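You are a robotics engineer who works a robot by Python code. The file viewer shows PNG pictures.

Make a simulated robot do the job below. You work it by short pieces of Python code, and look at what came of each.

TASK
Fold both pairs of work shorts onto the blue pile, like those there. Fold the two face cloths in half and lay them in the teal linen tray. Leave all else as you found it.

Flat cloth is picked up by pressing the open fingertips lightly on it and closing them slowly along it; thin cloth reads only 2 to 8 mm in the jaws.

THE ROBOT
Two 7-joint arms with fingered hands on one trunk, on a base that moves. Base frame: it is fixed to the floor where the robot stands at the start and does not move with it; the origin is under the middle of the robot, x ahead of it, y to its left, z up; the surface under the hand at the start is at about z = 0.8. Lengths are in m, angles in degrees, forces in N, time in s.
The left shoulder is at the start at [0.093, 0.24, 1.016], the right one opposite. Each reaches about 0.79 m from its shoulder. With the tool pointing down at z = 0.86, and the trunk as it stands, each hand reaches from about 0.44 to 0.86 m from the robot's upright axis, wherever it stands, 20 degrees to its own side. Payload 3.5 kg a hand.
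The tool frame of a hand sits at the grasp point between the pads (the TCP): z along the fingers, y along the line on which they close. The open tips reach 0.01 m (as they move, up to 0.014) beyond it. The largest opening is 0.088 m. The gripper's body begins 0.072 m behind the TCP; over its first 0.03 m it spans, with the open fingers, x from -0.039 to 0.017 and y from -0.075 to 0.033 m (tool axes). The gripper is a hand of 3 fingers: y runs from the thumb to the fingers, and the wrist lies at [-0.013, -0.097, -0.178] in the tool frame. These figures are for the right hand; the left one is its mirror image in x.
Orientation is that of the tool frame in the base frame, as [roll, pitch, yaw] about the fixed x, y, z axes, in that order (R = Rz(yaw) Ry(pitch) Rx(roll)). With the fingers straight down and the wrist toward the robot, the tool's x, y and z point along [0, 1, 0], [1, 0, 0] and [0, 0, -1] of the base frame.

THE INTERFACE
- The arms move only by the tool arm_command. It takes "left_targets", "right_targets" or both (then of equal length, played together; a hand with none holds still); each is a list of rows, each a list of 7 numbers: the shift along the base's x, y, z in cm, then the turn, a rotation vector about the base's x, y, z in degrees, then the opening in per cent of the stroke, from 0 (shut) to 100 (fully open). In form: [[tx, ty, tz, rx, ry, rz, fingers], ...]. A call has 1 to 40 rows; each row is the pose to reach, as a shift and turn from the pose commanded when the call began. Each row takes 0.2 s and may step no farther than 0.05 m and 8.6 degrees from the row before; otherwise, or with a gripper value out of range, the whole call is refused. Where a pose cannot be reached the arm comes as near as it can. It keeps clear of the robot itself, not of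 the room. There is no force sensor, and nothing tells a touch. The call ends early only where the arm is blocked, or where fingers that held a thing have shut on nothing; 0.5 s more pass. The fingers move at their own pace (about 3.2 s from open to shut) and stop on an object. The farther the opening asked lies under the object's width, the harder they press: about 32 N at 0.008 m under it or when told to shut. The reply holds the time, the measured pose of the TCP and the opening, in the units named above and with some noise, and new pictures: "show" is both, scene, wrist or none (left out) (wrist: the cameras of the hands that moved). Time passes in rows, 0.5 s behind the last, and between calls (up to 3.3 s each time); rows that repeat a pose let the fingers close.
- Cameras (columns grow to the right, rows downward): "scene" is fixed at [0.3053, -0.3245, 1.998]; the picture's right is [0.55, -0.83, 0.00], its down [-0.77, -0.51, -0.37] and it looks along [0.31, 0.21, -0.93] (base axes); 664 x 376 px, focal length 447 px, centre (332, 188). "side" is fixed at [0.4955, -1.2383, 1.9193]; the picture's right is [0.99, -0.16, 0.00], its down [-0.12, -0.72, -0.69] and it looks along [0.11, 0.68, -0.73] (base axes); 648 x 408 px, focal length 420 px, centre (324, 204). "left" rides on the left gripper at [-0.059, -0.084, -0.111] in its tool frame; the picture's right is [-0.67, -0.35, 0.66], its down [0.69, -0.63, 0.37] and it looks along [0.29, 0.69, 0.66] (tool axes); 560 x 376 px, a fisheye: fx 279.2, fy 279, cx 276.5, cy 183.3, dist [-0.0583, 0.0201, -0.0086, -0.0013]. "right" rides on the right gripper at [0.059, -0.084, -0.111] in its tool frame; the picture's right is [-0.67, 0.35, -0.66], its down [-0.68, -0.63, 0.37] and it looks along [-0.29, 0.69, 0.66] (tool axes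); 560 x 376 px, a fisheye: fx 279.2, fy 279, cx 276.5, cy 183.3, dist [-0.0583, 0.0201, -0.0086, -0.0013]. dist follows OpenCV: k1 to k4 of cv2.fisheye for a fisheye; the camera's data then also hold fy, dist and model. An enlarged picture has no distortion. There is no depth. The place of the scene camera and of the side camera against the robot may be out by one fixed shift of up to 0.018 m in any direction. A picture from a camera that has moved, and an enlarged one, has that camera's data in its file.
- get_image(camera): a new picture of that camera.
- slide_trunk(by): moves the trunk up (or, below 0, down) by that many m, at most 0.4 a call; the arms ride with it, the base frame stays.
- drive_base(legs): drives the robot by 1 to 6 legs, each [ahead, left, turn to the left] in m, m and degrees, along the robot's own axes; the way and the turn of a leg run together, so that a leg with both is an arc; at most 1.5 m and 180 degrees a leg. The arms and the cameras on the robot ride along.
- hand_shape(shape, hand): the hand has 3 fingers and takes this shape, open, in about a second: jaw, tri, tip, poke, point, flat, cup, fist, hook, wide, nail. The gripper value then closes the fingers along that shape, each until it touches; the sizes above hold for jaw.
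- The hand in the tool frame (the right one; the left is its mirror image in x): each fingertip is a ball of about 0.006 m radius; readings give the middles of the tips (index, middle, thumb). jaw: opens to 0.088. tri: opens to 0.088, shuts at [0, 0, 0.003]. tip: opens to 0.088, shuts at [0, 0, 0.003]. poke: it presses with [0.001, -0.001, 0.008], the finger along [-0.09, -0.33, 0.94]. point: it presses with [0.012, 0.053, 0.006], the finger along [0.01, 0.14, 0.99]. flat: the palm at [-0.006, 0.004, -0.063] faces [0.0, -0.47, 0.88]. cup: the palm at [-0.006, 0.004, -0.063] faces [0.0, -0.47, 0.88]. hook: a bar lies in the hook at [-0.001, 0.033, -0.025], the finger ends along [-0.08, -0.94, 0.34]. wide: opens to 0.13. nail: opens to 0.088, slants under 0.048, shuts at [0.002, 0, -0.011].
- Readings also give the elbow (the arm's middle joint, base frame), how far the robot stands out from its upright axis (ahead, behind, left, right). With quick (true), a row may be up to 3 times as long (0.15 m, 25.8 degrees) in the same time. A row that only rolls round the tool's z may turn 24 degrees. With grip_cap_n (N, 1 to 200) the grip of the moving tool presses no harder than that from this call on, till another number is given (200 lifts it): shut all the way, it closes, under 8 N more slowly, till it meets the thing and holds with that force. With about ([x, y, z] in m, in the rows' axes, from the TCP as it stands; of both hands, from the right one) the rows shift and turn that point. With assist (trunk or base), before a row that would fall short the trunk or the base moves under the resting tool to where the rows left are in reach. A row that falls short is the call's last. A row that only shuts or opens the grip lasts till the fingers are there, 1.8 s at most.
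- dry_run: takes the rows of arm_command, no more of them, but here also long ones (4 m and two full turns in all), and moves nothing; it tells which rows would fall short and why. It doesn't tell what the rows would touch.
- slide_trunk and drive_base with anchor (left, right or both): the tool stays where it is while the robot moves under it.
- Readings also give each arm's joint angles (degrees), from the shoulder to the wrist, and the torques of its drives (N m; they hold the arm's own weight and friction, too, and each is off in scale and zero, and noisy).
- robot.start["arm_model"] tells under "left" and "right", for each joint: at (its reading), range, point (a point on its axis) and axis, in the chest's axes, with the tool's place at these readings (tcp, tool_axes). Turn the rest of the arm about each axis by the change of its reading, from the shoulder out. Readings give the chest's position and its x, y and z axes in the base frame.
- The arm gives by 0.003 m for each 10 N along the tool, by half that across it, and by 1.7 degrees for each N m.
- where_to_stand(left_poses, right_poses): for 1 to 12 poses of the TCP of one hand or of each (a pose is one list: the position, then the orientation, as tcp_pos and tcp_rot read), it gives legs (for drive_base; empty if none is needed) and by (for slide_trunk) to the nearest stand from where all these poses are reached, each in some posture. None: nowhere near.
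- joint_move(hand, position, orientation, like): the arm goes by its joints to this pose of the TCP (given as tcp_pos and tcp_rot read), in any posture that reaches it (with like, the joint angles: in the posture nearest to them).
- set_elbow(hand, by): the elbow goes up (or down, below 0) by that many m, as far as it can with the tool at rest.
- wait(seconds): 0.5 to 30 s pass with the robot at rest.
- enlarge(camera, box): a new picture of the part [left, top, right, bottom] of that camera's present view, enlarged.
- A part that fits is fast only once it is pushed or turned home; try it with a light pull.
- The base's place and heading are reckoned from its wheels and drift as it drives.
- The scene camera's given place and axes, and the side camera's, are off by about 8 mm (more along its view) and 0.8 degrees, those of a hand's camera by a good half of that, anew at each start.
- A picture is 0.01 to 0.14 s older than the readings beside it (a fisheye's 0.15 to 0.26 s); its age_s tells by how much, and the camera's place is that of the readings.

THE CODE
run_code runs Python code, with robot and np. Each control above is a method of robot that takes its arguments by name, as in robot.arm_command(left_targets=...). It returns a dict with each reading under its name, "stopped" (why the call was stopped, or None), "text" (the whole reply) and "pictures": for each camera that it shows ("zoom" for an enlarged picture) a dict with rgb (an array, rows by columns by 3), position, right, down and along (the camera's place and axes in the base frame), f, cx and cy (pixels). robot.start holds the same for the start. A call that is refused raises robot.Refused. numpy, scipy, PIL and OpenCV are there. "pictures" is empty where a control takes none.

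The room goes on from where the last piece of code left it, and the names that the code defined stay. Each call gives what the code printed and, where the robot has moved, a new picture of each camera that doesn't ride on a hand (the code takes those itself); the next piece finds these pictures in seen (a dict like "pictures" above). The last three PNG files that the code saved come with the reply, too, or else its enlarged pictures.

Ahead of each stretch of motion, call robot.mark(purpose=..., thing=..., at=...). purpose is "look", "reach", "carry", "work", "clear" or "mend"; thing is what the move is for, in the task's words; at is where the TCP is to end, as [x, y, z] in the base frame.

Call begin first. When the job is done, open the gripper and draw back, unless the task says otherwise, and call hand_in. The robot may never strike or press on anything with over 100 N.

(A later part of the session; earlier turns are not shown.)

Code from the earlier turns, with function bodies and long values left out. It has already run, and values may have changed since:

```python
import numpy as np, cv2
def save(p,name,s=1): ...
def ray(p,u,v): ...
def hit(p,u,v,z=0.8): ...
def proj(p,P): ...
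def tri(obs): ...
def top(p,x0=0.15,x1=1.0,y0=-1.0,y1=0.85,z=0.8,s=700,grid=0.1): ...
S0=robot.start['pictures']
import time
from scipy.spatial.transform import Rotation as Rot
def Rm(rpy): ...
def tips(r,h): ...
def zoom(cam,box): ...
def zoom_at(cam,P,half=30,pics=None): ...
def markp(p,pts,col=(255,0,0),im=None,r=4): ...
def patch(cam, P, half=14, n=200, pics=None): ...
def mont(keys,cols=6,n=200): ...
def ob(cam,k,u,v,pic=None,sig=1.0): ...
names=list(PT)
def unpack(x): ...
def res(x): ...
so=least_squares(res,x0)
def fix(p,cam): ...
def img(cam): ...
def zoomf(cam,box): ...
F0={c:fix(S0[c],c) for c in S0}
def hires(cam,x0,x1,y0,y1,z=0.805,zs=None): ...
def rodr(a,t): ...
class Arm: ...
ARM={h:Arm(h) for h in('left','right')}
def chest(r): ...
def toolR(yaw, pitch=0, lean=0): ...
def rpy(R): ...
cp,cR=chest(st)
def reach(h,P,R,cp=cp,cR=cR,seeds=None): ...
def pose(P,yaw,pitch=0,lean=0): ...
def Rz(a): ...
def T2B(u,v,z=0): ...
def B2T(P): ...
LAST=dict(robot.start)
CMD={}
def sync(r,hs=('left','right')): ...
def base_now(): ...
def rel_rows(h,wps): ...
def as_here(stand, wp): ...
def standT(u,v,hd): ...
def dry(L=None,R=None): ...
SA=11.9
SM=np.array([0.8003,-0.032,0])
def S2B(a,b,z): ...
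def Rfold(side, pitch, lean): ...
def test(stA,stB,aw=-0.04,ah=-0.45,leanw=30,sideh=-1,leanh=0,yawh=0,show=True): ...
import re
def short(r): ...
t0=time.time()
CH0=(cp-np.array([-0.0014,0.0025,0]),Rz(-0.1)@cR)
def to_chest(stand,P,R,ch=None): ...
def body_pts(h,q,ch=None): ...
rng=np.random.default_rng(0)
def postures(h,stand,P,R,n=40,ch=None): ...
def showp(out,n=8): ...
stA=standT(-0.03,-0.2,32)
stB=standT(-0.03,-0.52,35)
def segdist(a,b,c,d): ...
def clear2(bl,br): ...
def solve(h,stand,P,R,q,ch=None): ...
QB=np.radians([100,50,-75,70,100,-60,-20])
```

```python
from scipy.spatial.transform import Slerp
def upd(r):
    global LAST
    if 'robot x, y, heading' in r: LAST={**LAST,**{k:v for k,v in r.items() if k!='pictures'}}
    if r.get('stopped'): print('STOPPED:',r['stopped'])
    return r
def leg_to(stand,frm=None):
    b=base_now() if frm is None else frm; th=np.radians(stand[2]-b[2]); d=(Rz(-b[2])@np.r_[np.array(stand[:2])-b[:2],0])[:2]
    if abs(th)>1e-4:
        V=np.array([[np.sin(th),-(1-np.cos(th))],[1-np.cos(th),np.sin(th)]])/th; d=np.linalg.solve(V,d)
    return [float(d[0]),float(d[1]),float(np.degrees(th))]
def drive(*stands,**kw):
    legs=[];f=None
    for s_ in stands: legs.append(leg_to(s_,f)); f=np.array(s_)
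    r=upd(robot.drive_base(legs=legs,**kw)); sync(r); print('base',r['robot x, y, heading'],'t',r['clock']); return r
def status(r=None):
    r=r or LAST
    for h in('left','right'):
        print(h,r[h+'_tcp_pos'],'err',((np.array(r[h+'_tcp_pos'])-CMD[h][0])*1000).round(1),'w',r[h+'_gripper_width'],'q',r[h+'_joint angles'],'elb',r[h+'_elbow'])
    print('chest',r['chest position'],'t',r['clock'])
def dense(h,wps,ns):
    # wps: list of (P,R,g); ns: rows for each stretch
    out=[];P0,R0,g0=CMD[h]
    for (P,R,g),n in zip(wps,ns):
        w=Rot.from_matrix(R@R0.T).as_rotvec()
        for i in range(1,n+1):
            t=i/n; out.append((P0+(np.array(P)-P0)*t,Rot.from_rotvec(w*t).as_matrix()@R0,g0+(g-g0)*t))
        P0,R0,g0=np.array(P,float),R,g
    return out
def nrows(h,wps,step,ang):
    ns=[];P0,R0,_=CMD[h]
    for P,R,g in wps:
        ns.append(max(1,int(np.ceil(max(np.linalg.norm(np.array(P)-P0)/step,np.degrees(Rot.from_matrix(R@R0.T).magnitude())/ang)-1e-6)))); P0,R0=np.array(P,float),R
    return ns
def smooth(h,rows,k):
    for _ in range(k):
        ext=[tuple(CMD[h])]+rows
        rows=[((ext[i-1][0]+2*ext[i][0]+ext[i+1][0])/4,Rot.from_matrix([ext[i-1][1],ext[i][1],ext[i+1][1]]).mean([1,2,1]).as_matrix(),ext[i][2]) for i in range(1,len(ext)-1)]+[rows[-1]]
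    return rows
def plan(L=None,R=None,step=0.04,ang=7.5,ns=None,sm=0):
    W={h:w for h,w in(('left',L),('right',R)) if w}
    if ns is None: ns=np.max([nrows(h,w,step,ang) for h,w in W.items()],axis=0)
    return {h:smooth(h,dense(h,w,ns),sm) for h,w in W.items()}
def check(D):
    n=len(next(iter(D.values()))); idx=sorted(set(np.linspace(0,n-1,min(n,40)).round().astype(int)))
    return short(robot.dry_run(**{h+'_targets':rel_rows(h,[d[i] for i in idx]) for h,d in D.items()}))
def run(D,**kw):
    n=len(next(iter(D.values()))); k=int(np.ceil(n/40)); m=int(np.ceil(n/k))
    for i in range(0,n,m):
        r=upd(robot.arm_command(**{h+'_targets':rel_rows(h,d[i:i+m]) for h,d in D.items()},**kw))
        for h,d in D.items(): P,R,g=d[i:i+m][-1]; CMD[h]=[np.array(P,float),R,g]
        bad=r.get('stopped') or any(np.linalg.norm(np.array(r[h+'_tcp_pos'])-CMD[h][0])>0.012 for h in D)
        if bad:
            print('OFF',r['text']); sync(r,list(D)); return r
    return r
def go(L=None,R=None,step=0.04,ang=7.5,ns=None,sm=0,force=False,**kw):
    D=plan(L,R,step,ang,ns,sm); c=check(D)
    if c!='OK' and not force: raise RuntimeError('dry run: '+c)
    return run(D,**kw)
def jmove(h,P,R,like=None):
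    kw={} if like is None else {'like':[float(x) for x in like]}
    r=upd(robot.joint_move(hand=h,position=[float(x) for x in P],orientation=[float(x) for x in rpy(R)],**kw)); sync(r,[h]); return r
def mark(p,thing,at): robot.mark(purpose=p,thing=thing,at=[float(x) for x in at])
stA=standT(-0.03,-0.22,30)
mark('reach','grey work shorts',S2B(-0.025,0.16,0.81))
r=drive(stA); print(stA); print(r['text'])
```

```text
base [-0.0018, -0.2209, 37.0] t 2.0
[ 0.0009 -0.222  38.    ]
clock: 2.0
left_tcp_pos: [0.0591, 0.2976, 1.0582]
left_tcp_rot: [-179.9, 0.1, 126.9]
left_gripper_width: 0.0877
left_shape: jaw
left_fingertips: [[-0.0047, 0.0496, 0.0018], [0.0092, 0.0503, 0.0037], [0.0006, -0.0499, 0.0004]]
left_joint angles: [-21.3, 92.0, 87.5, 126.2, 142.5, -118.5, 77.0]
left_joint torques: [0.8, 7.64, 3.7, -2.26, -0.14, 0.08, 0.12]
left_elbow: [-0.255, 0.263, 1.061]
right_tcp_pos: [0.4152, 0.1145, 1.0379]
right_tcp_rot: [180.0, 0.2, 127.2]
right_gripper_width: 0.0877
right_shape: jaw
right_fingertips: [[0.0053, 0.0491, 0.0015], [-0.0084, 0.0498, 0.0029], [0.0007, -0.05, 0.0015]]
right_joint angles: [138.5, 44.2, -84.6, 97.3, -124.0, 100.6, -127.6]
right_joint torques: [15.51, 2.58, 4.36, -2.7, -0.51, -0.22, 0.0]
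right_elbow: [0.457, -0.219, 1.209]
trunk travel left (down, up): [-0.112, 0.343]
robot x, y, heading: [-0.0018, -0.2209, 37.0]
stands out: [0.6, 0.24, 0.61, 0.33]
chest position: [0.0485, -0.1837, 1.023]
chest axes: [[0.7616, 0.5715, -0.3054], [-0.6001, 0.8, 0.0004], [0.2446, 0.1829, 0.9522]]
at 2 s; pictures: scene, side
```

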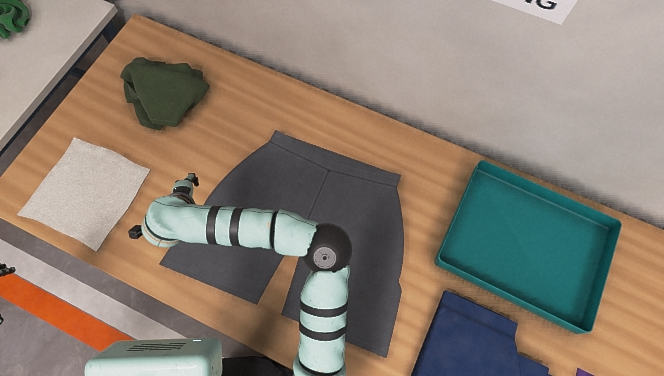

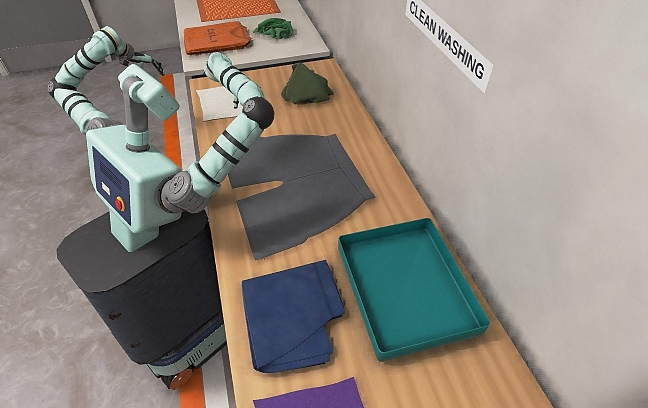

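```python
def jpath(h,q1):
    q0=np.radians(LAST[h+'_joint angles']); c,Rc=chest(LAST)
    pts=np.array([body_pts(h,q0+(q1-q0)*t,(c,Rc)) for t in np.linspace(0,1,11)]); return pts
RW=Rfold(1,0,15); RH=Rfold(-1,0,0)
PW=S2B(-0.028,0.155,0.95); PH=S2B(-0.45,0.275,0.95)
b=base_now()
qr,e=solve('right',b,PW,RW,np.radians([105,50,-75,60,100,-60,-20])); print(np.degrees(qr),e); print(jpath('right',qr)[:,4].round(2).tolist())
ql,e=solve('left',b,PH,RH,np.radians([100,55,-70,105,135,-90,-24])); print(np.degrees(ql),e); print(jpath('left',ql)[:,4].round(2).tolist())
ql2,e=solve('left',b,PH,RH,np.radians([100,55,-70,105,-82,76,97])); print(np.degrees(ql2),e); print(jpath('left',ql2)[:,4].round(2).tolist())
for q in (ql,ql2):
    stB=standT(-0.03,-0.42,30)
    for s_,P in((b,S2B(-0.45,0.275,0.81)),(b,S2B(-0.45,0.2,0.97)),(b,S2B(-0.45,0.1,1.05)),(stB,S2B(-0.45,-0.2,0.97)),(stB,S2B(-0.45,-0.26,0.83))):
        q,e=solve('left',s_,P,RH,q); print(np.degrees(q).round(0),round(e,4),body_pts('left',q)[1].round(2))
```

```text
[112.6935  28.1128 -43.6622   6.091  112.3714 -85.2292 -46.1909] 0.01555717579480528
[[0.41, 0.11, 1.04], [0.36, 0.16, 1.06], [0.32, 0.2, 1.13], [0.33, 0.24, 1.23], [0.4, 0.26, 1.33], [0.53, 0.25, 1.38], [0.67, 0.22, 1.36], [0.77, 0.18, 1.27], [0.81, 0.14, 1.14], [0.79, 0.12, 1.02], [0.73, 0.1, 0.95]]
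[100.3403  68.0216 -61.0922 104.9283 158.2234 -92.7619 -26.8346] 5.3870131636742425e-05
[[0.06, 0.29, 1.06], [0.07, 0.3, 1.04], [0.09, 0.29, 1.02], [0.11, 0.29, 1.0], [0.14, 0.27, 0.99], [0.17, 0.26, 0.98], [0.21, 0.23, 0.97], [0.24, 0.21, 0.97], [0.26, 0.18, 0.96], [0.28, 0.16, 0.96], [0.3, 0.14, 0.95]]
[103.9626  69.2573 -66.2425 105.0459 -73.6631  89.945   96.9361] 4.641226907455755e-06
[[0.06, 0.29, 1.06], [0.11, 0.34, 1.08], [0.16, 0.38, 1.11], [0.21, 0.4, 1.15], [0.25, 0.39, 1.19], [0.29, 0.34, 1.22], [0.32, 0.27, 1.21], [0.34, 0.18, 1.17], [0.34, 0.12, 1.1], [0.33, 0.11, 1.01], [0.3, 0.14, 0.95]]
[ 83.  64. -63. 107. 139. -80. -37.] 0.0 [0.35 0.43 1.  ]
[105.  60. -60. 108. 153. -87. -16.] 0.0 [0.38 0.38 1.08]
[120.  46. -60. 101. 155. -87.  -2.] 0.0001 [0.4  0.3  1.14]
[118.  28. -65.  99. 136. -74.   1.] 0.0 [0.42 0.21 1.1 ]
[107.  15. -76.  96. 114. -61.   0.] 0.0 [0.42 0.16 1.02]
[ 90.  66. -73. 108. -80.  74.  96.] 0.0 [0.36 0.43 1.02]
[109.  61. -65. 108. -74.  84. 112.] 0.0 [0.38 0.38 1.1 ]
[122.  47. -62. 101. -73.  85. 126.] 0.0 [0.4  0.3  1.15]
[121.  30. -69.  99. -80.  70. 139.] 0.0 [0.42 0.22 1.12]
[113.  16. -81.  96. -91.  54. 148.] 0.0001 [0.42 0.16 1.05]
at 2 s; pictures: none, as the robot has not moved
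```

```python
for lean in (15,20,25,30):
    q,e=solve('right',b,S2B(-0.028,0.16,0.812),Rfold(1,0,lean),np.radians([95,50,-65,60,95,-60,-20])); print(lean,np.degrees(q).round(0),round(e,4))
PW=S2B(-0.06,0.14,0.93); RW=Rfold(1,0,28)
qr,e=solve('right',b,PW,RW,np.radians([100,45,-60,60,90,-60,-20])); print(np.degrees(qr),e,body_pts('right',qr)[1])
RH=Rz(20)@Rfold(-1,0,0); PH=S2B(-0.44,0.27,0.92)
ql,e=solve('left',b,PH,RH,np.radians([105,62,-75,105,130,-80,-24])); print(np.degrees(ql),e,body_pts('left',ql)[1])
mark('reach','grey work shorts, left waist corner',PW)
r=jmove('right',PW,RW,np.degrees(qr)); status()
mark('reach','grey work shorts, left hem corner',PH)
r=jmove('left',PH,RH,np.degrees(ql)); status()
IL=img('left');IR=img('right')
GC=[P[k] if isinstance(P,dict) else None for k in ()] 
PTS=unpack(so.x)[3]
save(np.hstack([markp(IL,[PTS[k] for k in names]),markp(IR,[PTS[k] for k in names])]),'a.png',1.4)
```

```text
15 [ 96.  28. -41.  20. 105. -71. -50.] 0.0152
20 [ 96.  31. -55.  23. 113. -64. -52.] 0.0002
25 [ 93.  37. -58.  38. 106. -57. -45.] 0.0
30 [ 91.  40. -60.  47.  99. -51. -41.] 0.0
[ 97.4912  50.838  -56.6314  62.904  102.7473 -67.1202 -23.8318] 7.879332542316446e-06 [ 0.4011 -0.3623  1.0348]
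[101.8131  72.7754 -68.955  112.8884 142.252  -71.5823 -16.6199] 3.3031188176769065e-05 [0.3403 0.4383 1.0824]
left [0.0588, 0.2991, 1.0575] err [-0.3  1.5 -0.7] w 0.0877 q [-21.3, 91.9, 87.8, 126.3, 142.7, -118.8, 77.2] elb [-0.255, 0.263, 1.061]
right [0.7138, 0.0942, 0.9279] err [0. 0. 0.] w 0.088 q [97.0, 50.7, -55.2, 62.7, 102.3, -67.9, -23.9] elb [0.533, -0.269, 1.033]
chest [0.0492, -0.1815, 1.0231] t 6.0
left [0.3137, 0.1415, 0.9202] err [0. 0. 0.] w 0.0877 q [100.1, 72.2, -65.9, 113.4, 141.1, -73.1, -14.1] elb [0.004, 0.335, 1.078]
right [0.714, 0.0932, 0.9281] err [ 0.2 -1.   0.2] w 0.088 q [96.5, 50.7, -54.4, 63.3, 101.7, -68.3, -23.5] elb [0.533, -0.27, 1.032]
chest [0.0504, -0.1817, 1.0236] t 10.3
at 10 s; pictures: scene, side, a.png
```

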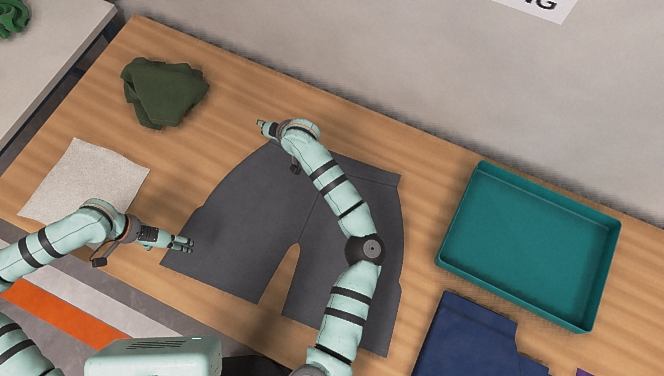

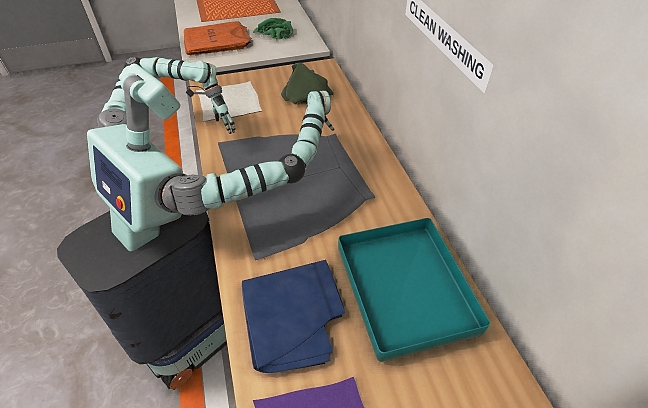

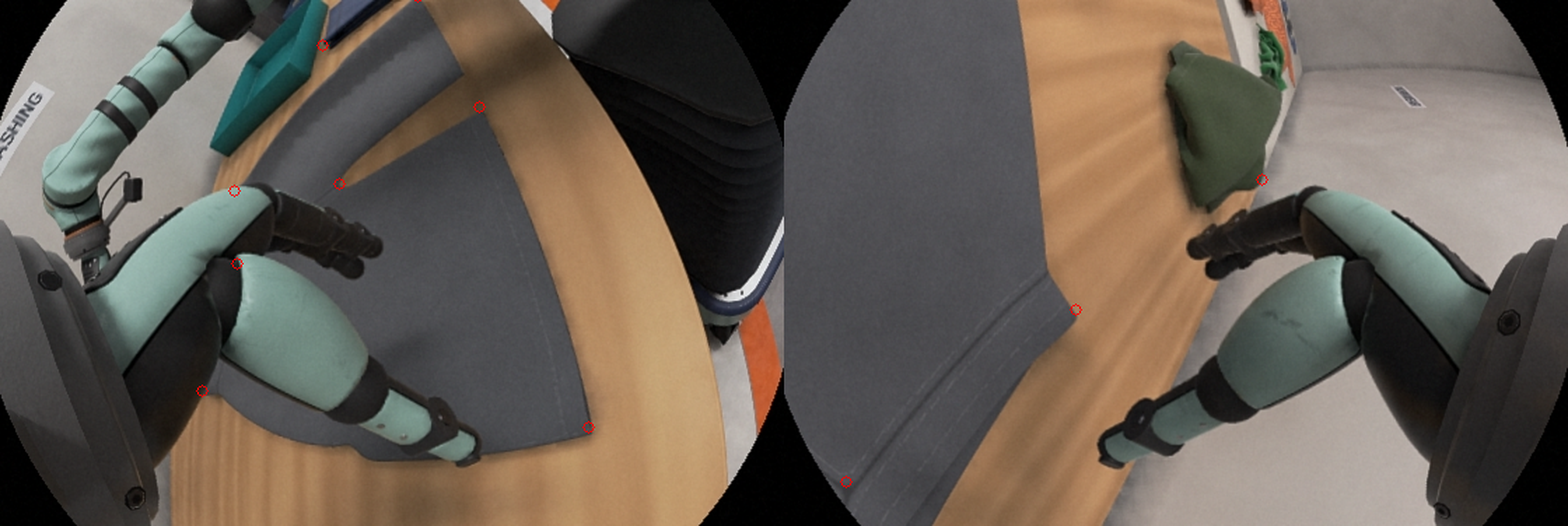

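```python
print('hLo',hit(IL,591/1.4,435/1.4,0.806),PTS['hLo']);print('hLi',hit(IL,484/1.4,112/1.4,0.805),PTS['hLi'])
print('wL',hit(IR,(1077-784)/1.4,318/1.4,0.812),PTS['wL']);print('seam',hit(IR,(849-784)/1.4,491/1.4,0.806),PTS['seam'])
print(tri([(IR,(1077-784)/1.4,318/1.4),(S0['right'],227/1.3,138/1.3),(S0['left'],464/1.3,67/1.3)]))
print(tri([(IR,(849-784)/1.4,491/1.4),(S0['right'],325/1.3,263/1.3),(S0['left'],541/1.3,8/1.3)]))
def fzoom(cam,P,half=34):
    p=F0[cam]; u,v=proj(p,P); H,W=p['rgb'].shape[:2]; hw=half*W/H
    u=np.clip(u,hw,W-hw); v=np.clip(v,half,H-half); return zoomf(cam,[u-hw,v-half,u+hw,v+half])
def tipcheck(name='b.png',half=34):
    rows=[]
    for cam in('scene','side'):
        rows.append(np.hstack([cv2.resize(markp(fzoom(cam,tips(LAST,h).mean(0),half),tips(LAST,h)),(664,376 if cam=='scene' else 418)) for h in('left','right')]))
    save(np.vstack(rows),name)
tipcheck()
save(top(IR,0.66,0.86,0.05,0.25,z=0.808,s=3000,grid=0.02),'a.png')
```

```text
hLo [0.2644 0.1884 0.806 ] [0.2659 0.1835 0.8063]
hLi [ 0.3193 -0.0843  0.805 ] [ 0.3244 -0.0945  0.8049]
wL [0.7687 0.1616 0.812 ] [0.7598 0.1596 0.8153]
seam [ 0.7437 -0.0443  0.806 ] [ 0.7386 -0.0419  0.8057]
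(array([0.7652, 0.1592, 0.8101]), [np.float64(0.004263678630425405), np.float64(0.0023578345434480145), np.float64(0.002009017306342793)])
(array([ 0.7514, -0.0476,  0.7914]), [np.float64(0.0011765239593825342), np.float64(0.0035966080290777266), np.float64(0.002450138656511762)])
at 10 s; pictures: b.png, a.png
```

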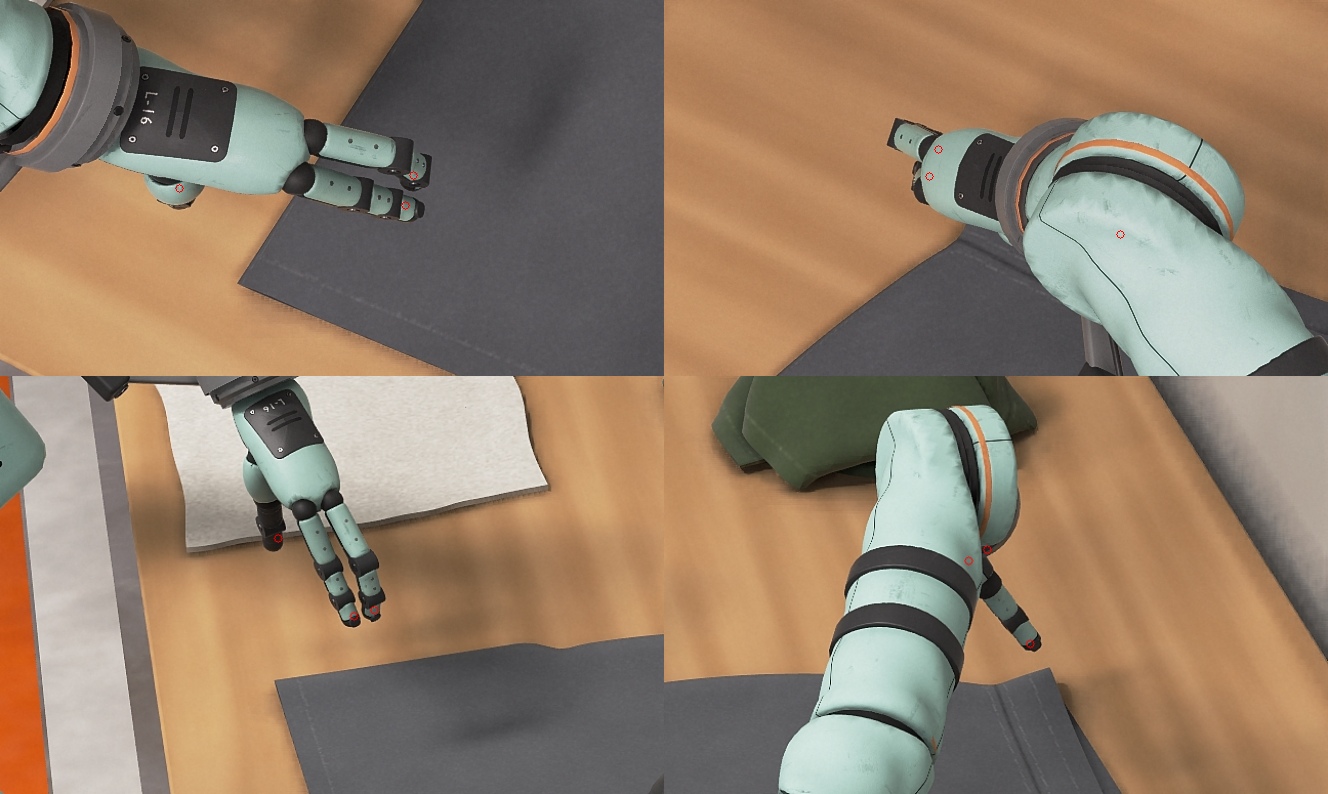

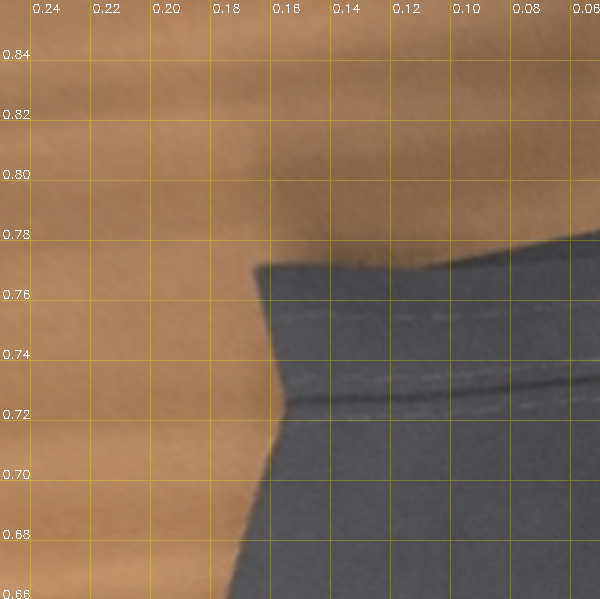

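```python
RW=Rfold(1,0,25)
GW=S2B(-0.028,0.158,0.83); GH=S2B(-0.4505,0.2785,0.83)
mark('reach','grey work shorts, left corners',GW)
r=go(L=[(GH,RH,62)],R=[(GW,RW,62)],ns=[7])
status()
for h in('left','right'): print(h,LAST[h+'_fingertips'],tips(LAST,h),LAST[h+'_joint torques'])
def handpics(name='a.png',hs=('left','right'),s=1.3):
    global IH
    IH={h:img(h) for h in hs}; save(np.hstack([IH[h]['rgb'] for h in hs]),name,s)
handpics()
```

```text
left [0.3019, 0.1473, 0.8297] err [-0.2 -0.3 -0.3] w 0.0547 q [87.6, 71.4, -67.5, 116.2, 129.2, -64.5, -20.8] elb [-0.007, 0.341, 1.032]
right [0.7387, 0.1155, 0.8315] err [-1.6 -1.3  1.5] w 0.0547 q [91.8, 38.6, -51.7, 42.7, 101.5, -61.5, -40.6] elb [0.5151, -0.222, 0.988]
chest [0.0502, -0.1815, 1.0236] t 12.8
left [[-0.0053, 0.0334, 0.0029], [0.0091, 0.0327, 0.0031], [-0.0001, -0.0339, 0.0035]] [[0.3149 0.1161 0.8268]
 [0.3268 0.1242 0.8266]
 [0.284  0.1761 0.8262]] [10.92, 4.73, 5.8, -0.15, 0.26, 0.28, 0.09]
right [[0.0045, 0.0331, 0.003], [-0.0094, 0.0337, 0.0032], [-0.0003, -0.0334, 0.0031]] [[0.729  0.1473 0.8269]
 [0.7413 0.1505 0.8326]
 [0.7472 0.0832 0.8288]] [22.38, 3.06, 3.33, 1.11, 0.14, 0.16, 0.04]
at 13 s; pictures: scene, side, a.png
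```

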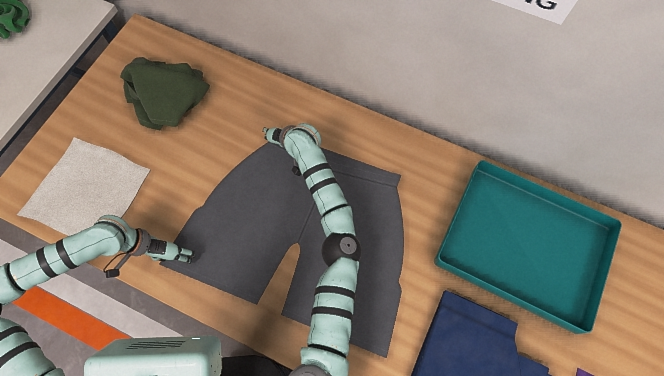

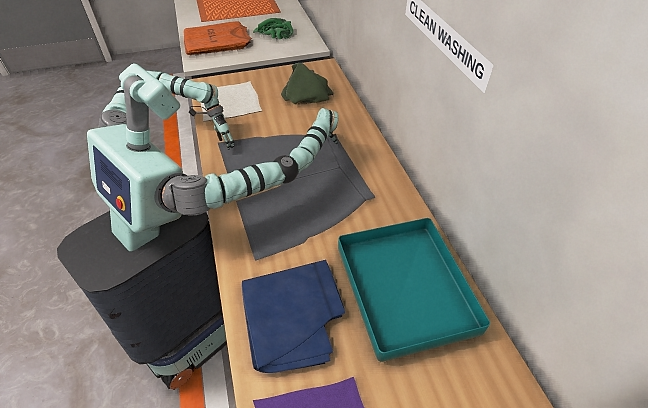

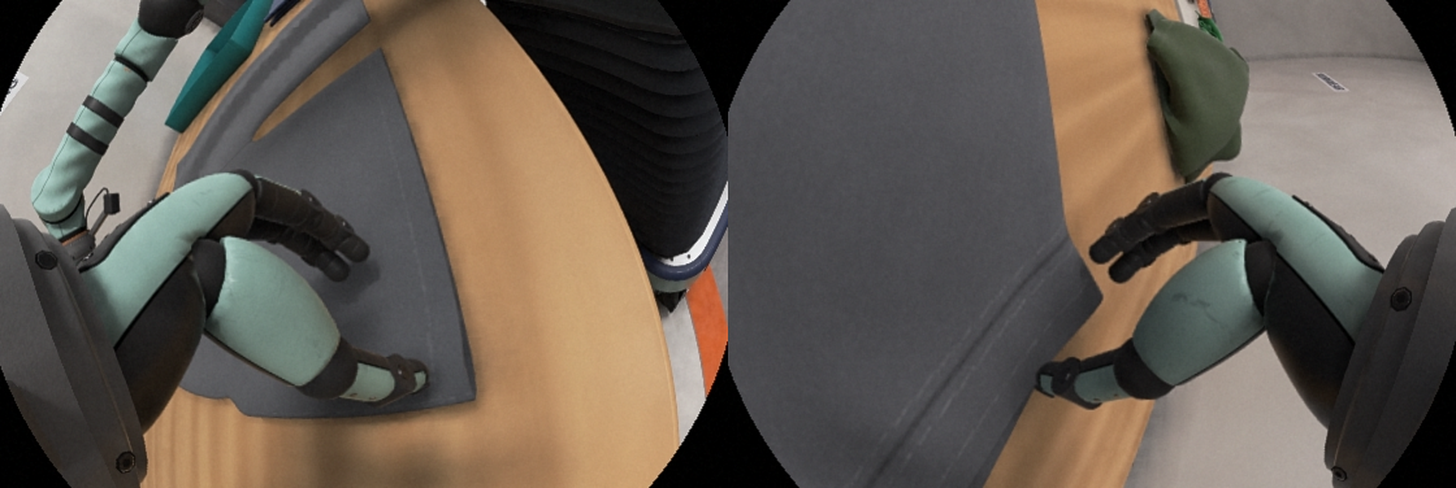

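```python
GW=S2B(-0.027,0.159,0.8105); GH=S2B(-0.4505,0.2785,0.809)
r=go(L=[(GH+[0,0,0.006],RH,62),(GH,RH,62)],R=[(GW+[0,0,0.006],RW,62),(GW,RW,62)],ns=[2,2])
status()
for h in('left','right'): print(h,LAST[h+'_fingertips'],tips(LAST,h)[:,2],LAST[h+'_joint torques'])
handpics()
```

```text
left [0.3021, 0.1476, 0.8111] err [ 0.  -0.   2.1] w 0.0547 q [86.9, 71.0, -69.8, 115.9, 127.2, -61.7, -22.8] elb [-0.006, 0.341, 1.025]
right [0.7399, 0.1171, 0.8135] err [-1.2 -0.9  3. ] w 0.0544 q [90.8, 37.1, -51.2, 40.4, 101.0, -59.7, -43.1] elb [0.513, -0.217, 0.979]
chest [0.0503, -0.1817, 1.0224] t 14.0
left [[-0.0053, 0.0334, 0.0029], [0.0091, 0.0327, 0.0031], [-0.0001, -0.0339, 0.0035]] [0.8082 0.808  0.8076] [9.26, 4.2, 4.44, -0.04, 0.05, -0.01, 0.04]
right [[0.0045, 0.0331, 0.003], [-0.0094, 0.0337, 0.0032], [-0.0003, -0.0334, 0.0031]] [0.809  0.8147 0.8107] [20.42, 2.85, 3.2, 0.87, 0.21, 0.19, -0.02]
at 14 s; pictures: scene, side, a.png
```

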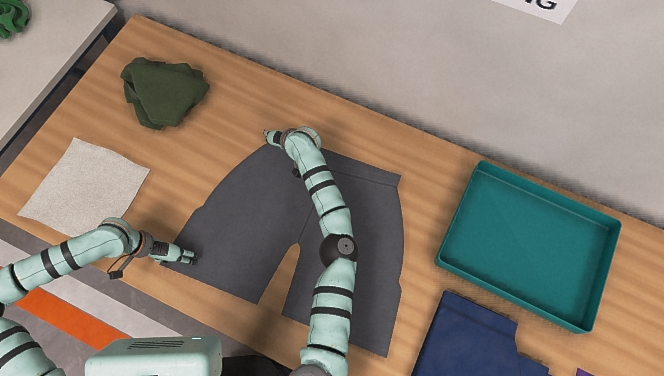

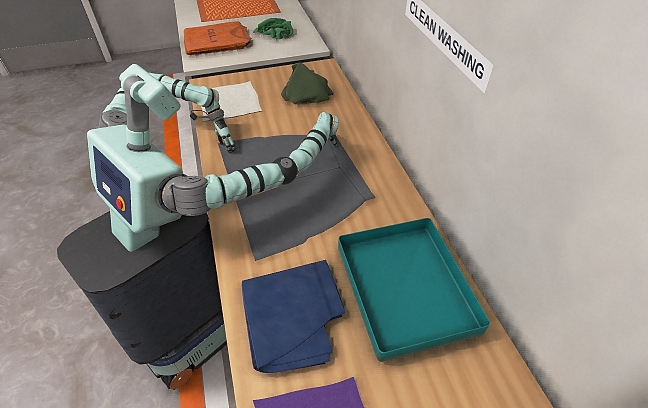

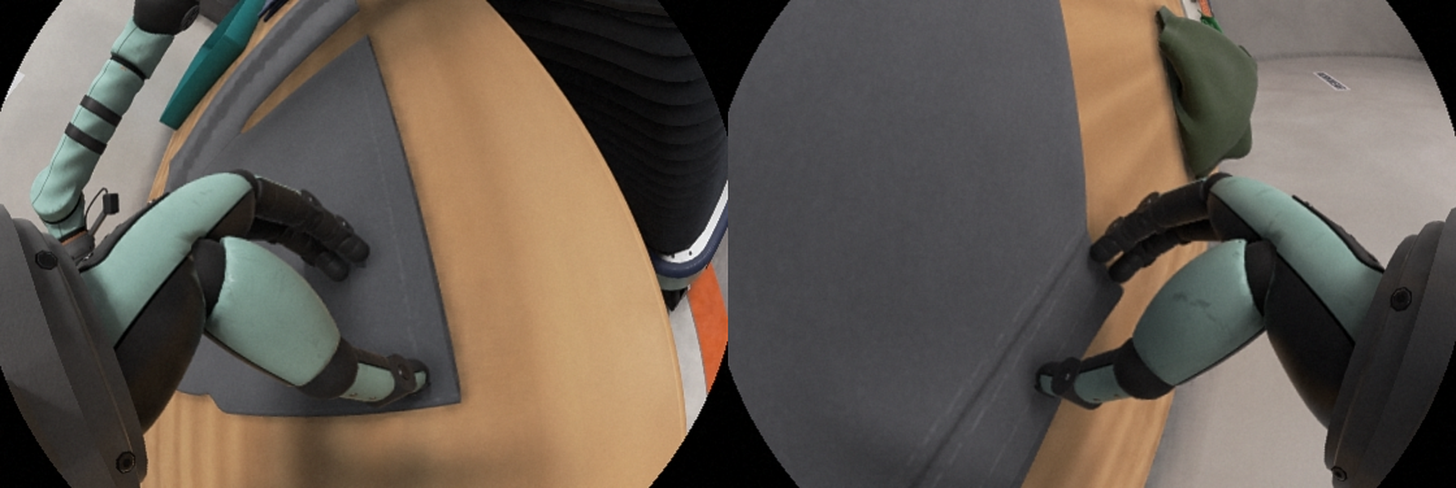

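```python
mark('work','grey work shorts, pinch the left corners',GW)
GW2=GW-0.02*RW[:,1]; GH2=GH+0.02*RH[:,1]
r=go(L=[(GH2,RH,0),(GH2,RH,0)],R=[(GW2,RW,0),(GW2,RW,0)],ns=[12,1])
status()
for h in('left','right'): print(h,LAST[h+'_fingertips'],tips(LAST,h)[:,2],LAST[h+'_joint torques'])
handpics()
```

```text
left [0.3123, 0.1298, 0.8107] err [-0.3 -0.8  1.7] w 0.0048 q [88.3, 67.8, -70.6, 115.9, 124.4, -60.9, -19.0] elb [0.011, 0.338, 1.022]
right [0.7435, 0.0968, 0.8139] err [-1.7 -1.6  3.4] w 0.0077 q [88.3, 41.2, -50.6, 46.3, 101.1, -60.3, -41.4] elb [0.521, -0.24, 0.975]
chest [0.0498, -0.1816, 1.0224] t 17.1
left [[-0.0052, 0.0073, 0.0028], [0.0079, 0.007, 0.0022], [-0.001, -0.004, 0.0003]] [0.8079 0.8085 0.8104] [9.43, 3.76, 3.9, 0.23, 0.09, -0.09, 0.03]
right [[0.0051, 0.0114, 0.0036], [-0.0092, 0.0092, 0.002], [0.0016, -0.0007, -0.0006]] [0.8085 0.816  0.8138] [18.65, 3.33, 2.78, 0.29, -0.16, -0.13, -0.04]
at 17 s; pictures: scene, side, a.png
```

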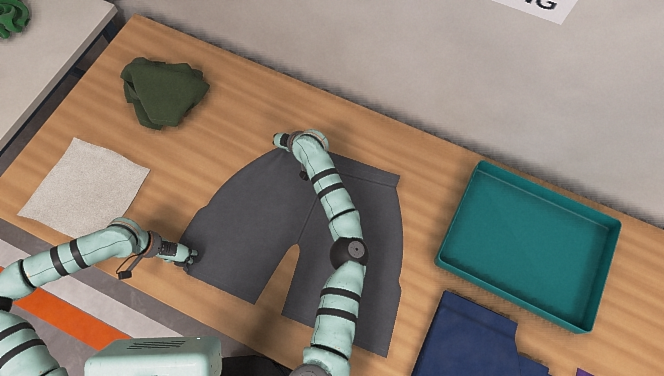

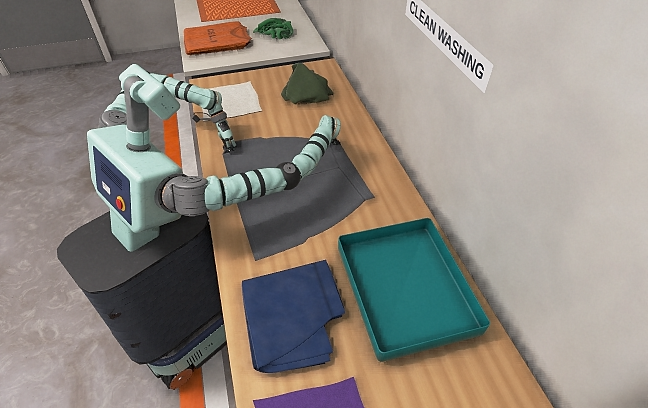

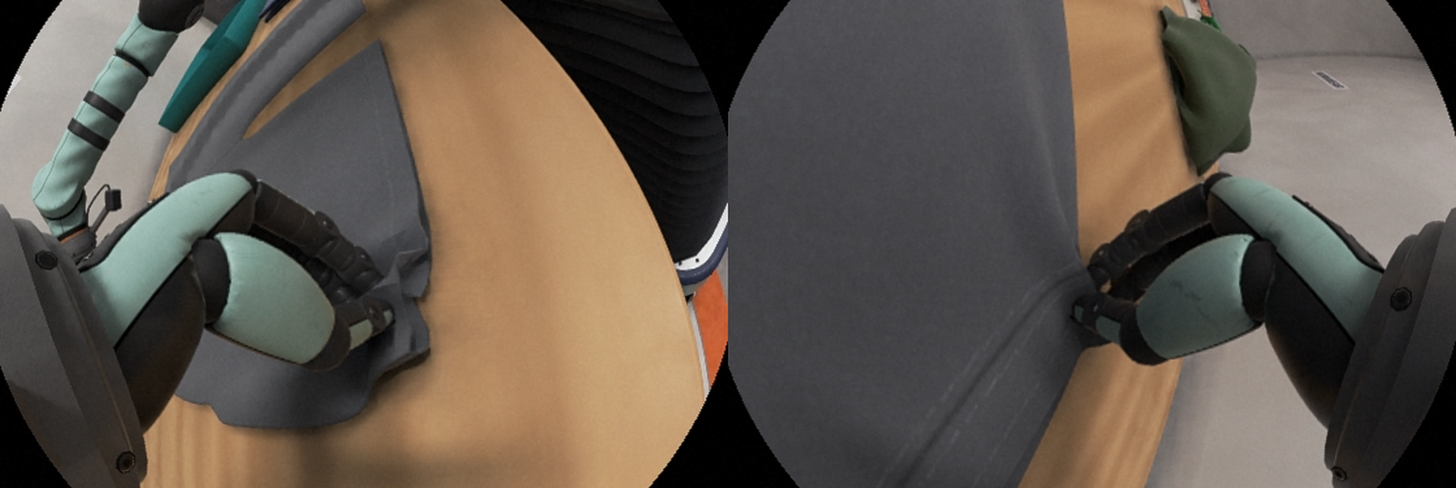

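```python
def arcW(ph,rad=0.132): return S2B(-0.027,rad*np.cos(np.radians(ph)),0.812+rad*np.sin(np.radians(ph)))
def arcH(ph,rad=0.248): return S2B(-0.444,rad*np.cos(np.radians(ph)),0.812+rad*np.sin(np.radians(ph)))
Rw=[(arcW(p,rd),Rfold(1,pt,25),0) for p,rd,pt in((10,0.137,0),(22,0.134,2),(36,0.131,5),(50,0.13,8))]
Lw=[(arcH(p,rd),Rz(yw)@Rfold(-1,0,0),0) for p,rd,yw in((10,0.256,20),(28,0.252,20),(48,0.248,18),(68,0.246,15))]
mark('work','fold the grey work shorts lengthwise',Rw[-1][0])
r=go(L=Lw,R=Rw,ns=[3,3,3,3]); status(); handpics()
```

```text
left [0.3479, -0.0341, 1.0396] err [ 1.1 -0.7 -0.5] w 0.0032 q [125.4, 49.0, -66.0, 106.2, 145.2, -74.9, 9.4] elb [0.12, 0.261, 1.159]
right [0.755, 0.0422, 0.914] err [-1.6 -2.   2.4] w 0.0061 q [88.2, 56.1, -45.5, 60.8, 111.2, -65.5, -37.0] elb [0.539, -0.311, 1.007]
chest [0.0516, -0.1814, 1.0217] t 20.5
at 21 s; pictures: scene, side, a.png
```

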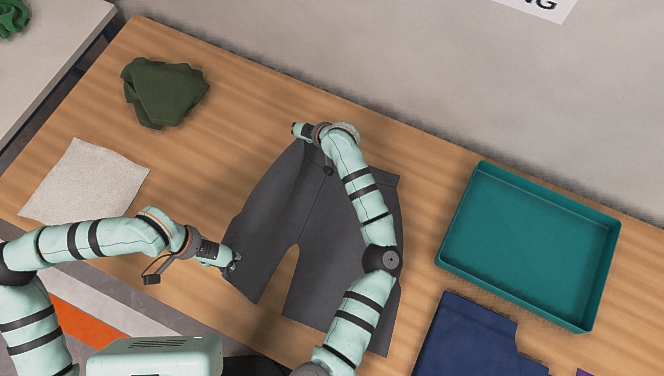

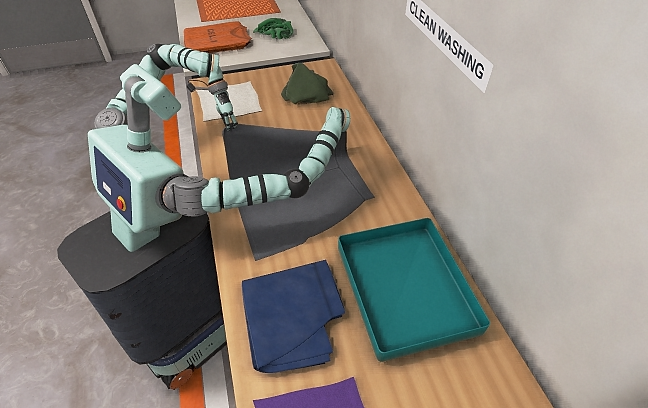

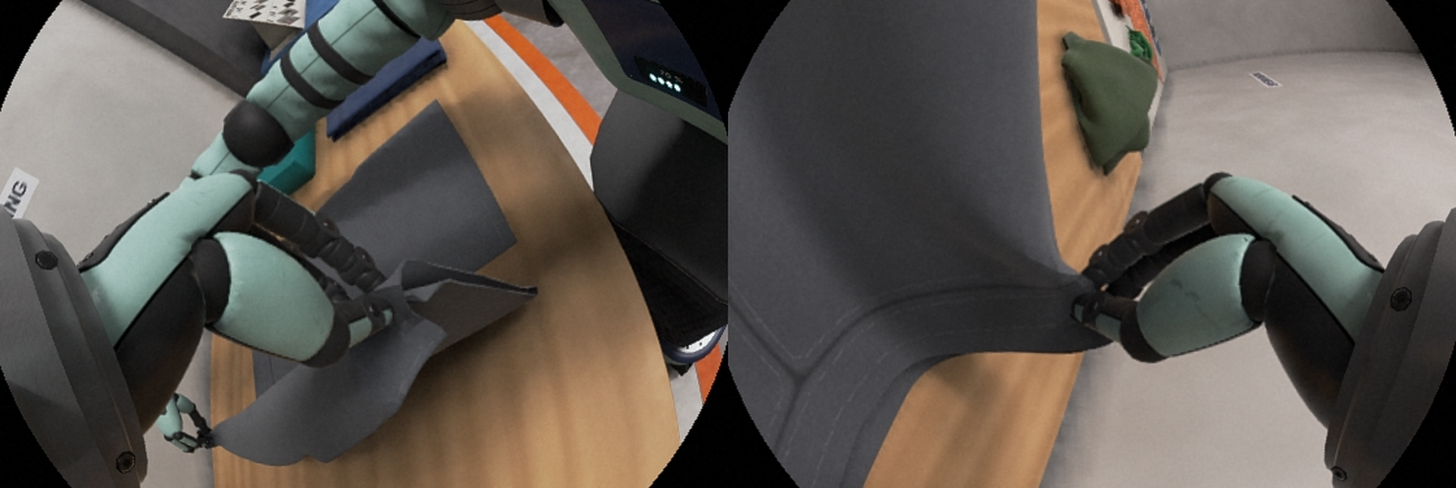

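```python
b=base_now(); d=T2B(0.0,-0.18); stB=np.array([b[0]+d[0],b[1]+d[1],b[2]-1])
Rw=[(arcW(p,rd),Rfold(1,pt,25),0) for p,rd,pt in((146,0.13,14),(160,0.13,18),(170,0.132,20))]
Lw=[(arcH(p,rd),Rz(yw)@Rfold(-1,pt,0),0) for p,rd,yw,pt in((132,0.246,8,5),(155,0.248,0,12),(174,0.25,-8,20))]
c=short(dry([as_here(stB,w) for w in Lw],[as_here(stB,w) for w in Rw])); print(c)
if c=='OK':
    mark('work','fold the grey work shorts lengthwise',arcW(130,0.13))
    r=drive(stB); status(); handpics()
    for h in('left','right'): print(Rz(-SA)@(CMD[h][0]-SM))
```

```text
OK
base [0.0224, -0.3979, 35.7] t 23.6
left [0.3754, -0.2158, 1.0395] err [0. 0. 0.] w 0.0032 q [125.2, 49.1, -65.8, 106.4, 145.0, -74.7, 9.3] elb [0.153, 0.084, 1.158]
right [0.7842, -0.1471, 0.9136] err [0. 0. 0.] w 0.0061 q [88.2, 56.0, -45.5, 60.6, 111.2, -65.5, -37.2] elb [0.561, -0.496, 1.007]
chest [0.0763, -0.358, 1.0217] t 23.6
[-0.4537 -0.0922  1.0395]
[-0.0395 -0.1093  0.9136]
at 24 s; pictures: scene, side, a.png
```

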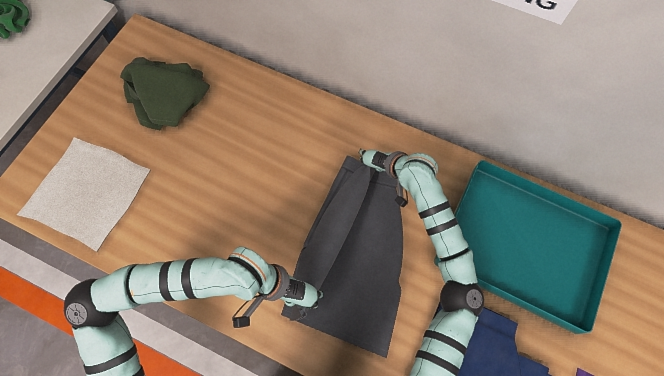

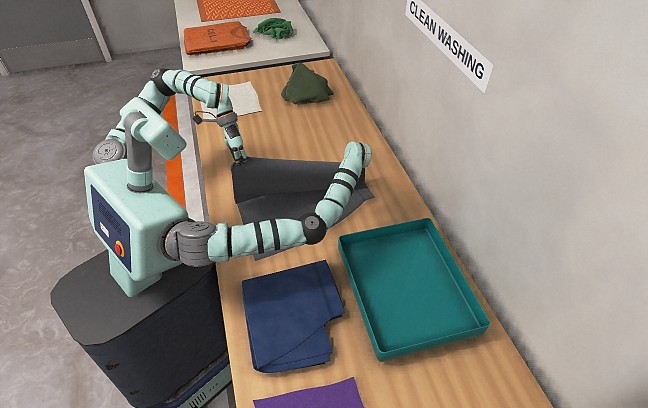

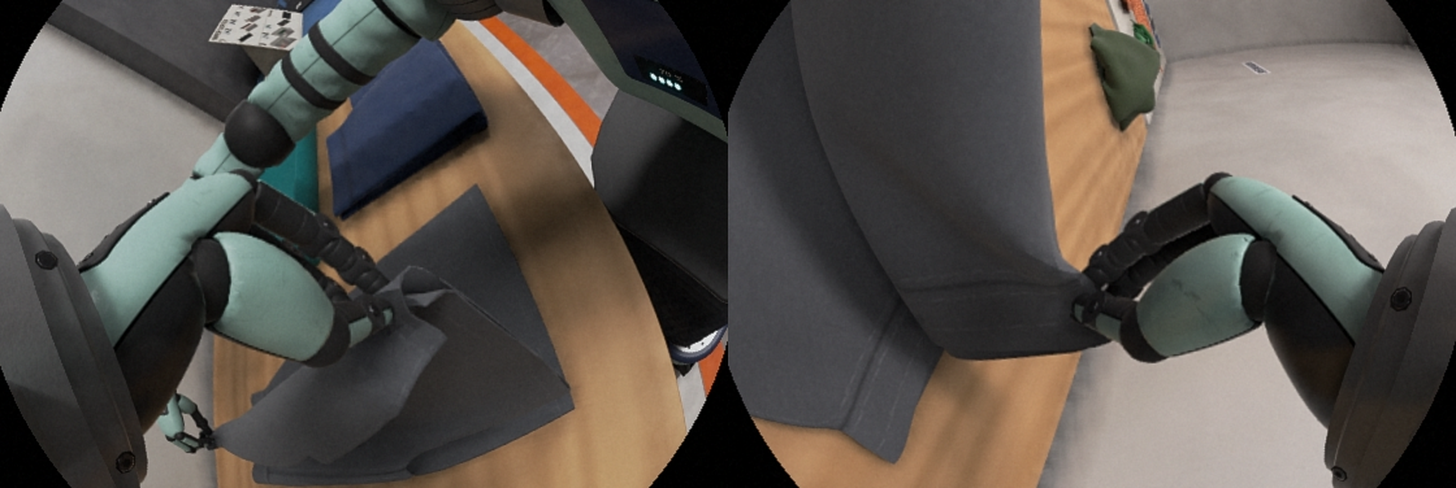

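```python
Rw=[(arcW(p,rd),Rfold(1,pt,25),0) for p,rd,pt in((148,0.145,12),(158,0.145,16),(168,0.145,20))]
Lw=[(arcH(p,rd),Rz(yw)@Rfold(-1,pt,0),0) for p,rd,yw,pt in((132,0.246,8,5),(155,0.248,0,12),(173,0.252,-8,20))]
mark('work','fold the grey work shorts lengthwise',Rw[-1][0])
r=go(L=Lw,R=Rw,ns=[3,4,4]); status(); handpics()
def tops(x0,x1,y0,y1,z=0.81,s=1100,name='b.png',grid=0.05,gam=0.75):
    ims=[top(hires(c,x0,x1,y0,y1,z),x0,x1,y0,y1,z=z,s=s,grid=grid) for c in('scene','side')]
    im=np.hstack(ims); save((255*(im/255.)**gam).astype(np.uint8),name)
tops(0.25,0.9,-0.52,0.05)
```

```text
left [0.4172, -0.3687, 0.8429] err [-0.2 -0.4  0.2] w 0.0 q [123.8, 5.1, -81.5, 82.5, 129.7, -76.1, -0.3] elb [0.281, -0.091, 1.086]
right [0.8028, -0.176, 0.8417] err [-0.3  0.4 -0.4] w 0.0061 q [72.2, 54.4, -33.3, 58.3, 119.5, -55.5, -58.4] elb [0.551, -0.525, 0.943]
chest [0.0765, -0.3594, 1.0222] t 27.3
at 27 s; pictures: scene, side, a.png, b.png
```

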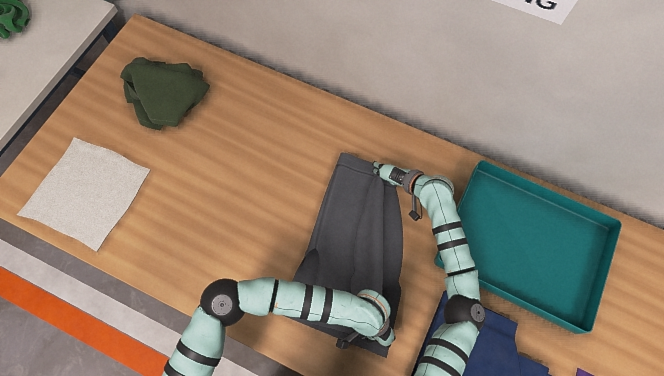

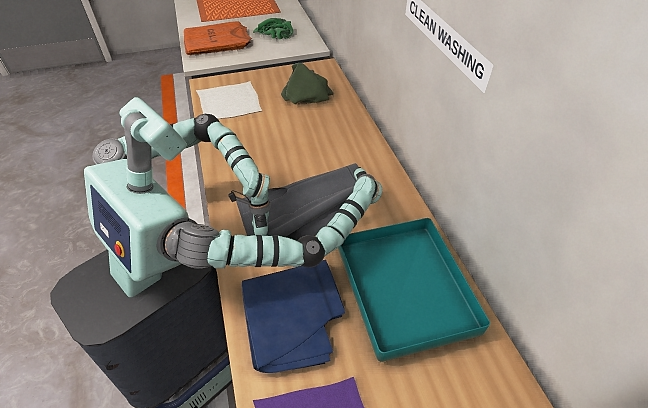

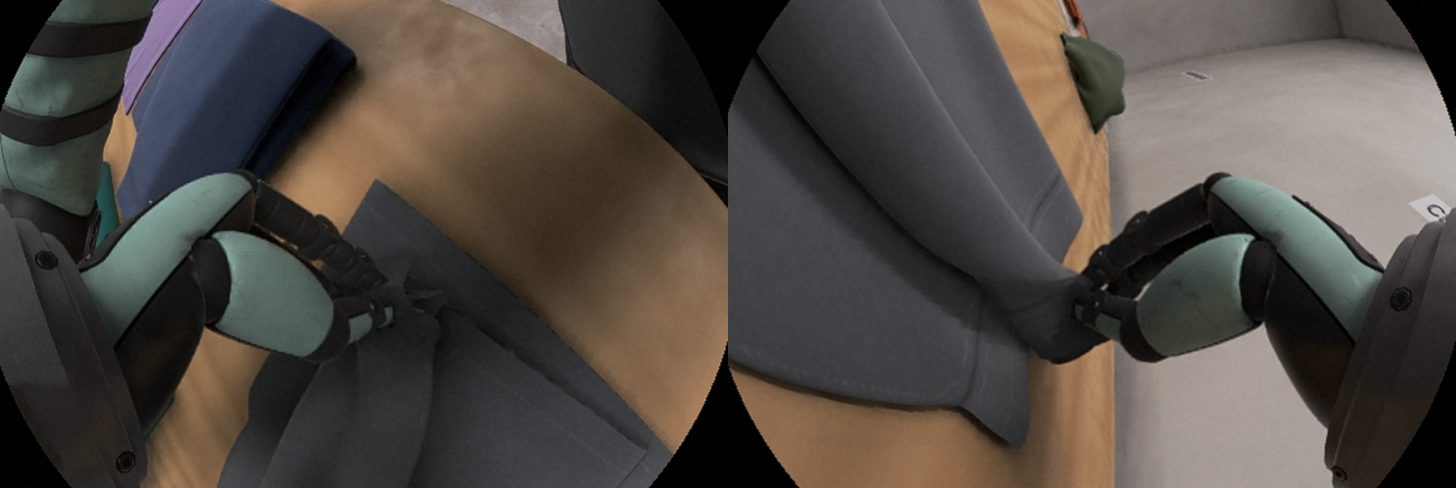

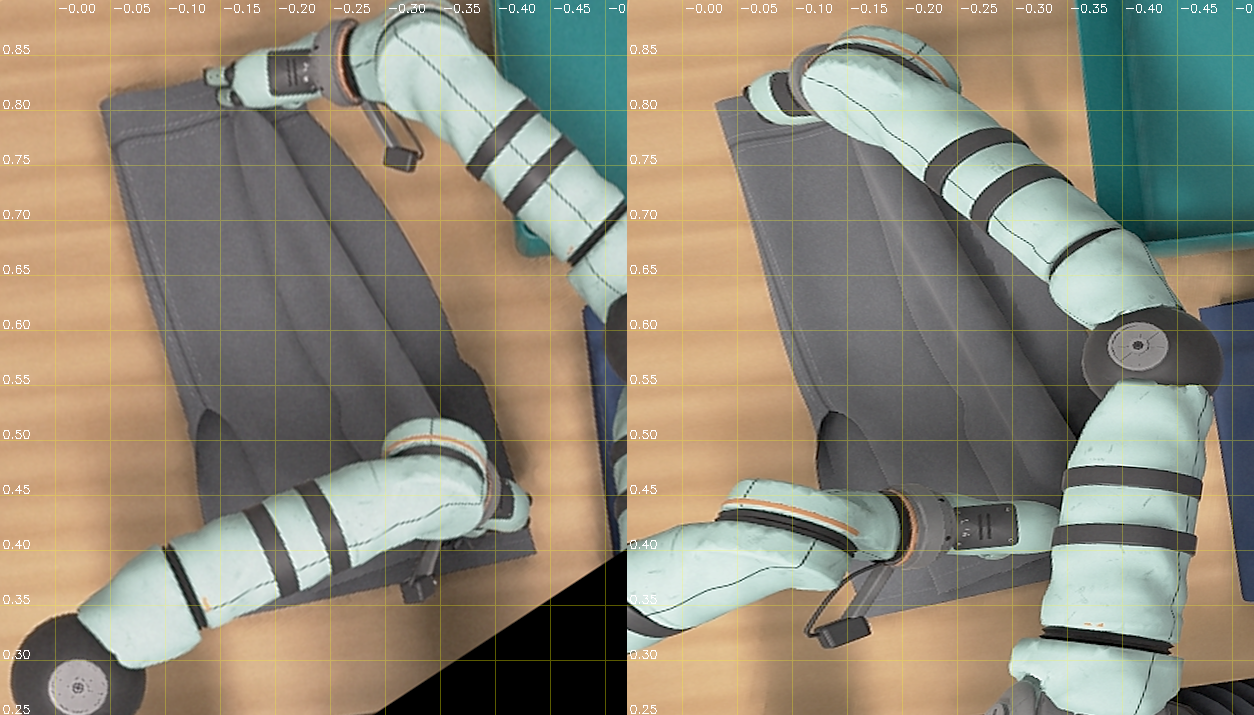

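```python
RWe=Rfold(1,20,25); RHe=Rz(-8)@Rfold(-1,20,0)
Rw=[(S2B(-0.027,-0.138,0.831),RWe,0),(S2B(-0.027,-0.155,0.833),RWe,42),(S2B(-0.03,-0.20,0.84),RWe,50),(S2B(-0.06,-0.21,0.93),Rfold(1,5,28),60)]
Lw=[(S2B(-0.452,-0.245,0.829),RHe,0),(S2B(-0.452,-0.262,0.827),RHe,42),(S2B(-0.455,-0.31,0.832),RHe,50),(S2B(-0.42,-0.27,0.93),Rz(5)@Rfold(-1,5,0),60)]
mark('clear','grey work shorts',Rw[-1][0])
r=go(L=Lw,R=Rw,ns=[2,7,3,4]); status(); handpics()
tops(0.25,0.9,-0.52,0.05)
```

```text
Traceback (most recent call last):
  File "code25", line 6, in <module>
    r=go(L=Lw,R=Rw,ns=[2,7,3,4]); status(); handpics()
  File "code15", line 59, in go
    if c!='OK' and not force: raise RuntimeError('dry run: '+c)
                              ^^^^^^^^^^^^^^^^^^^^^^^^^^^^^^^^^
RuntimeError: dry run: L:row 11, 12, 13 [the arm would meet the robot's body; short by 0.016 m and 0.0 degrees]
at 27 s; pictures: scene, side
```

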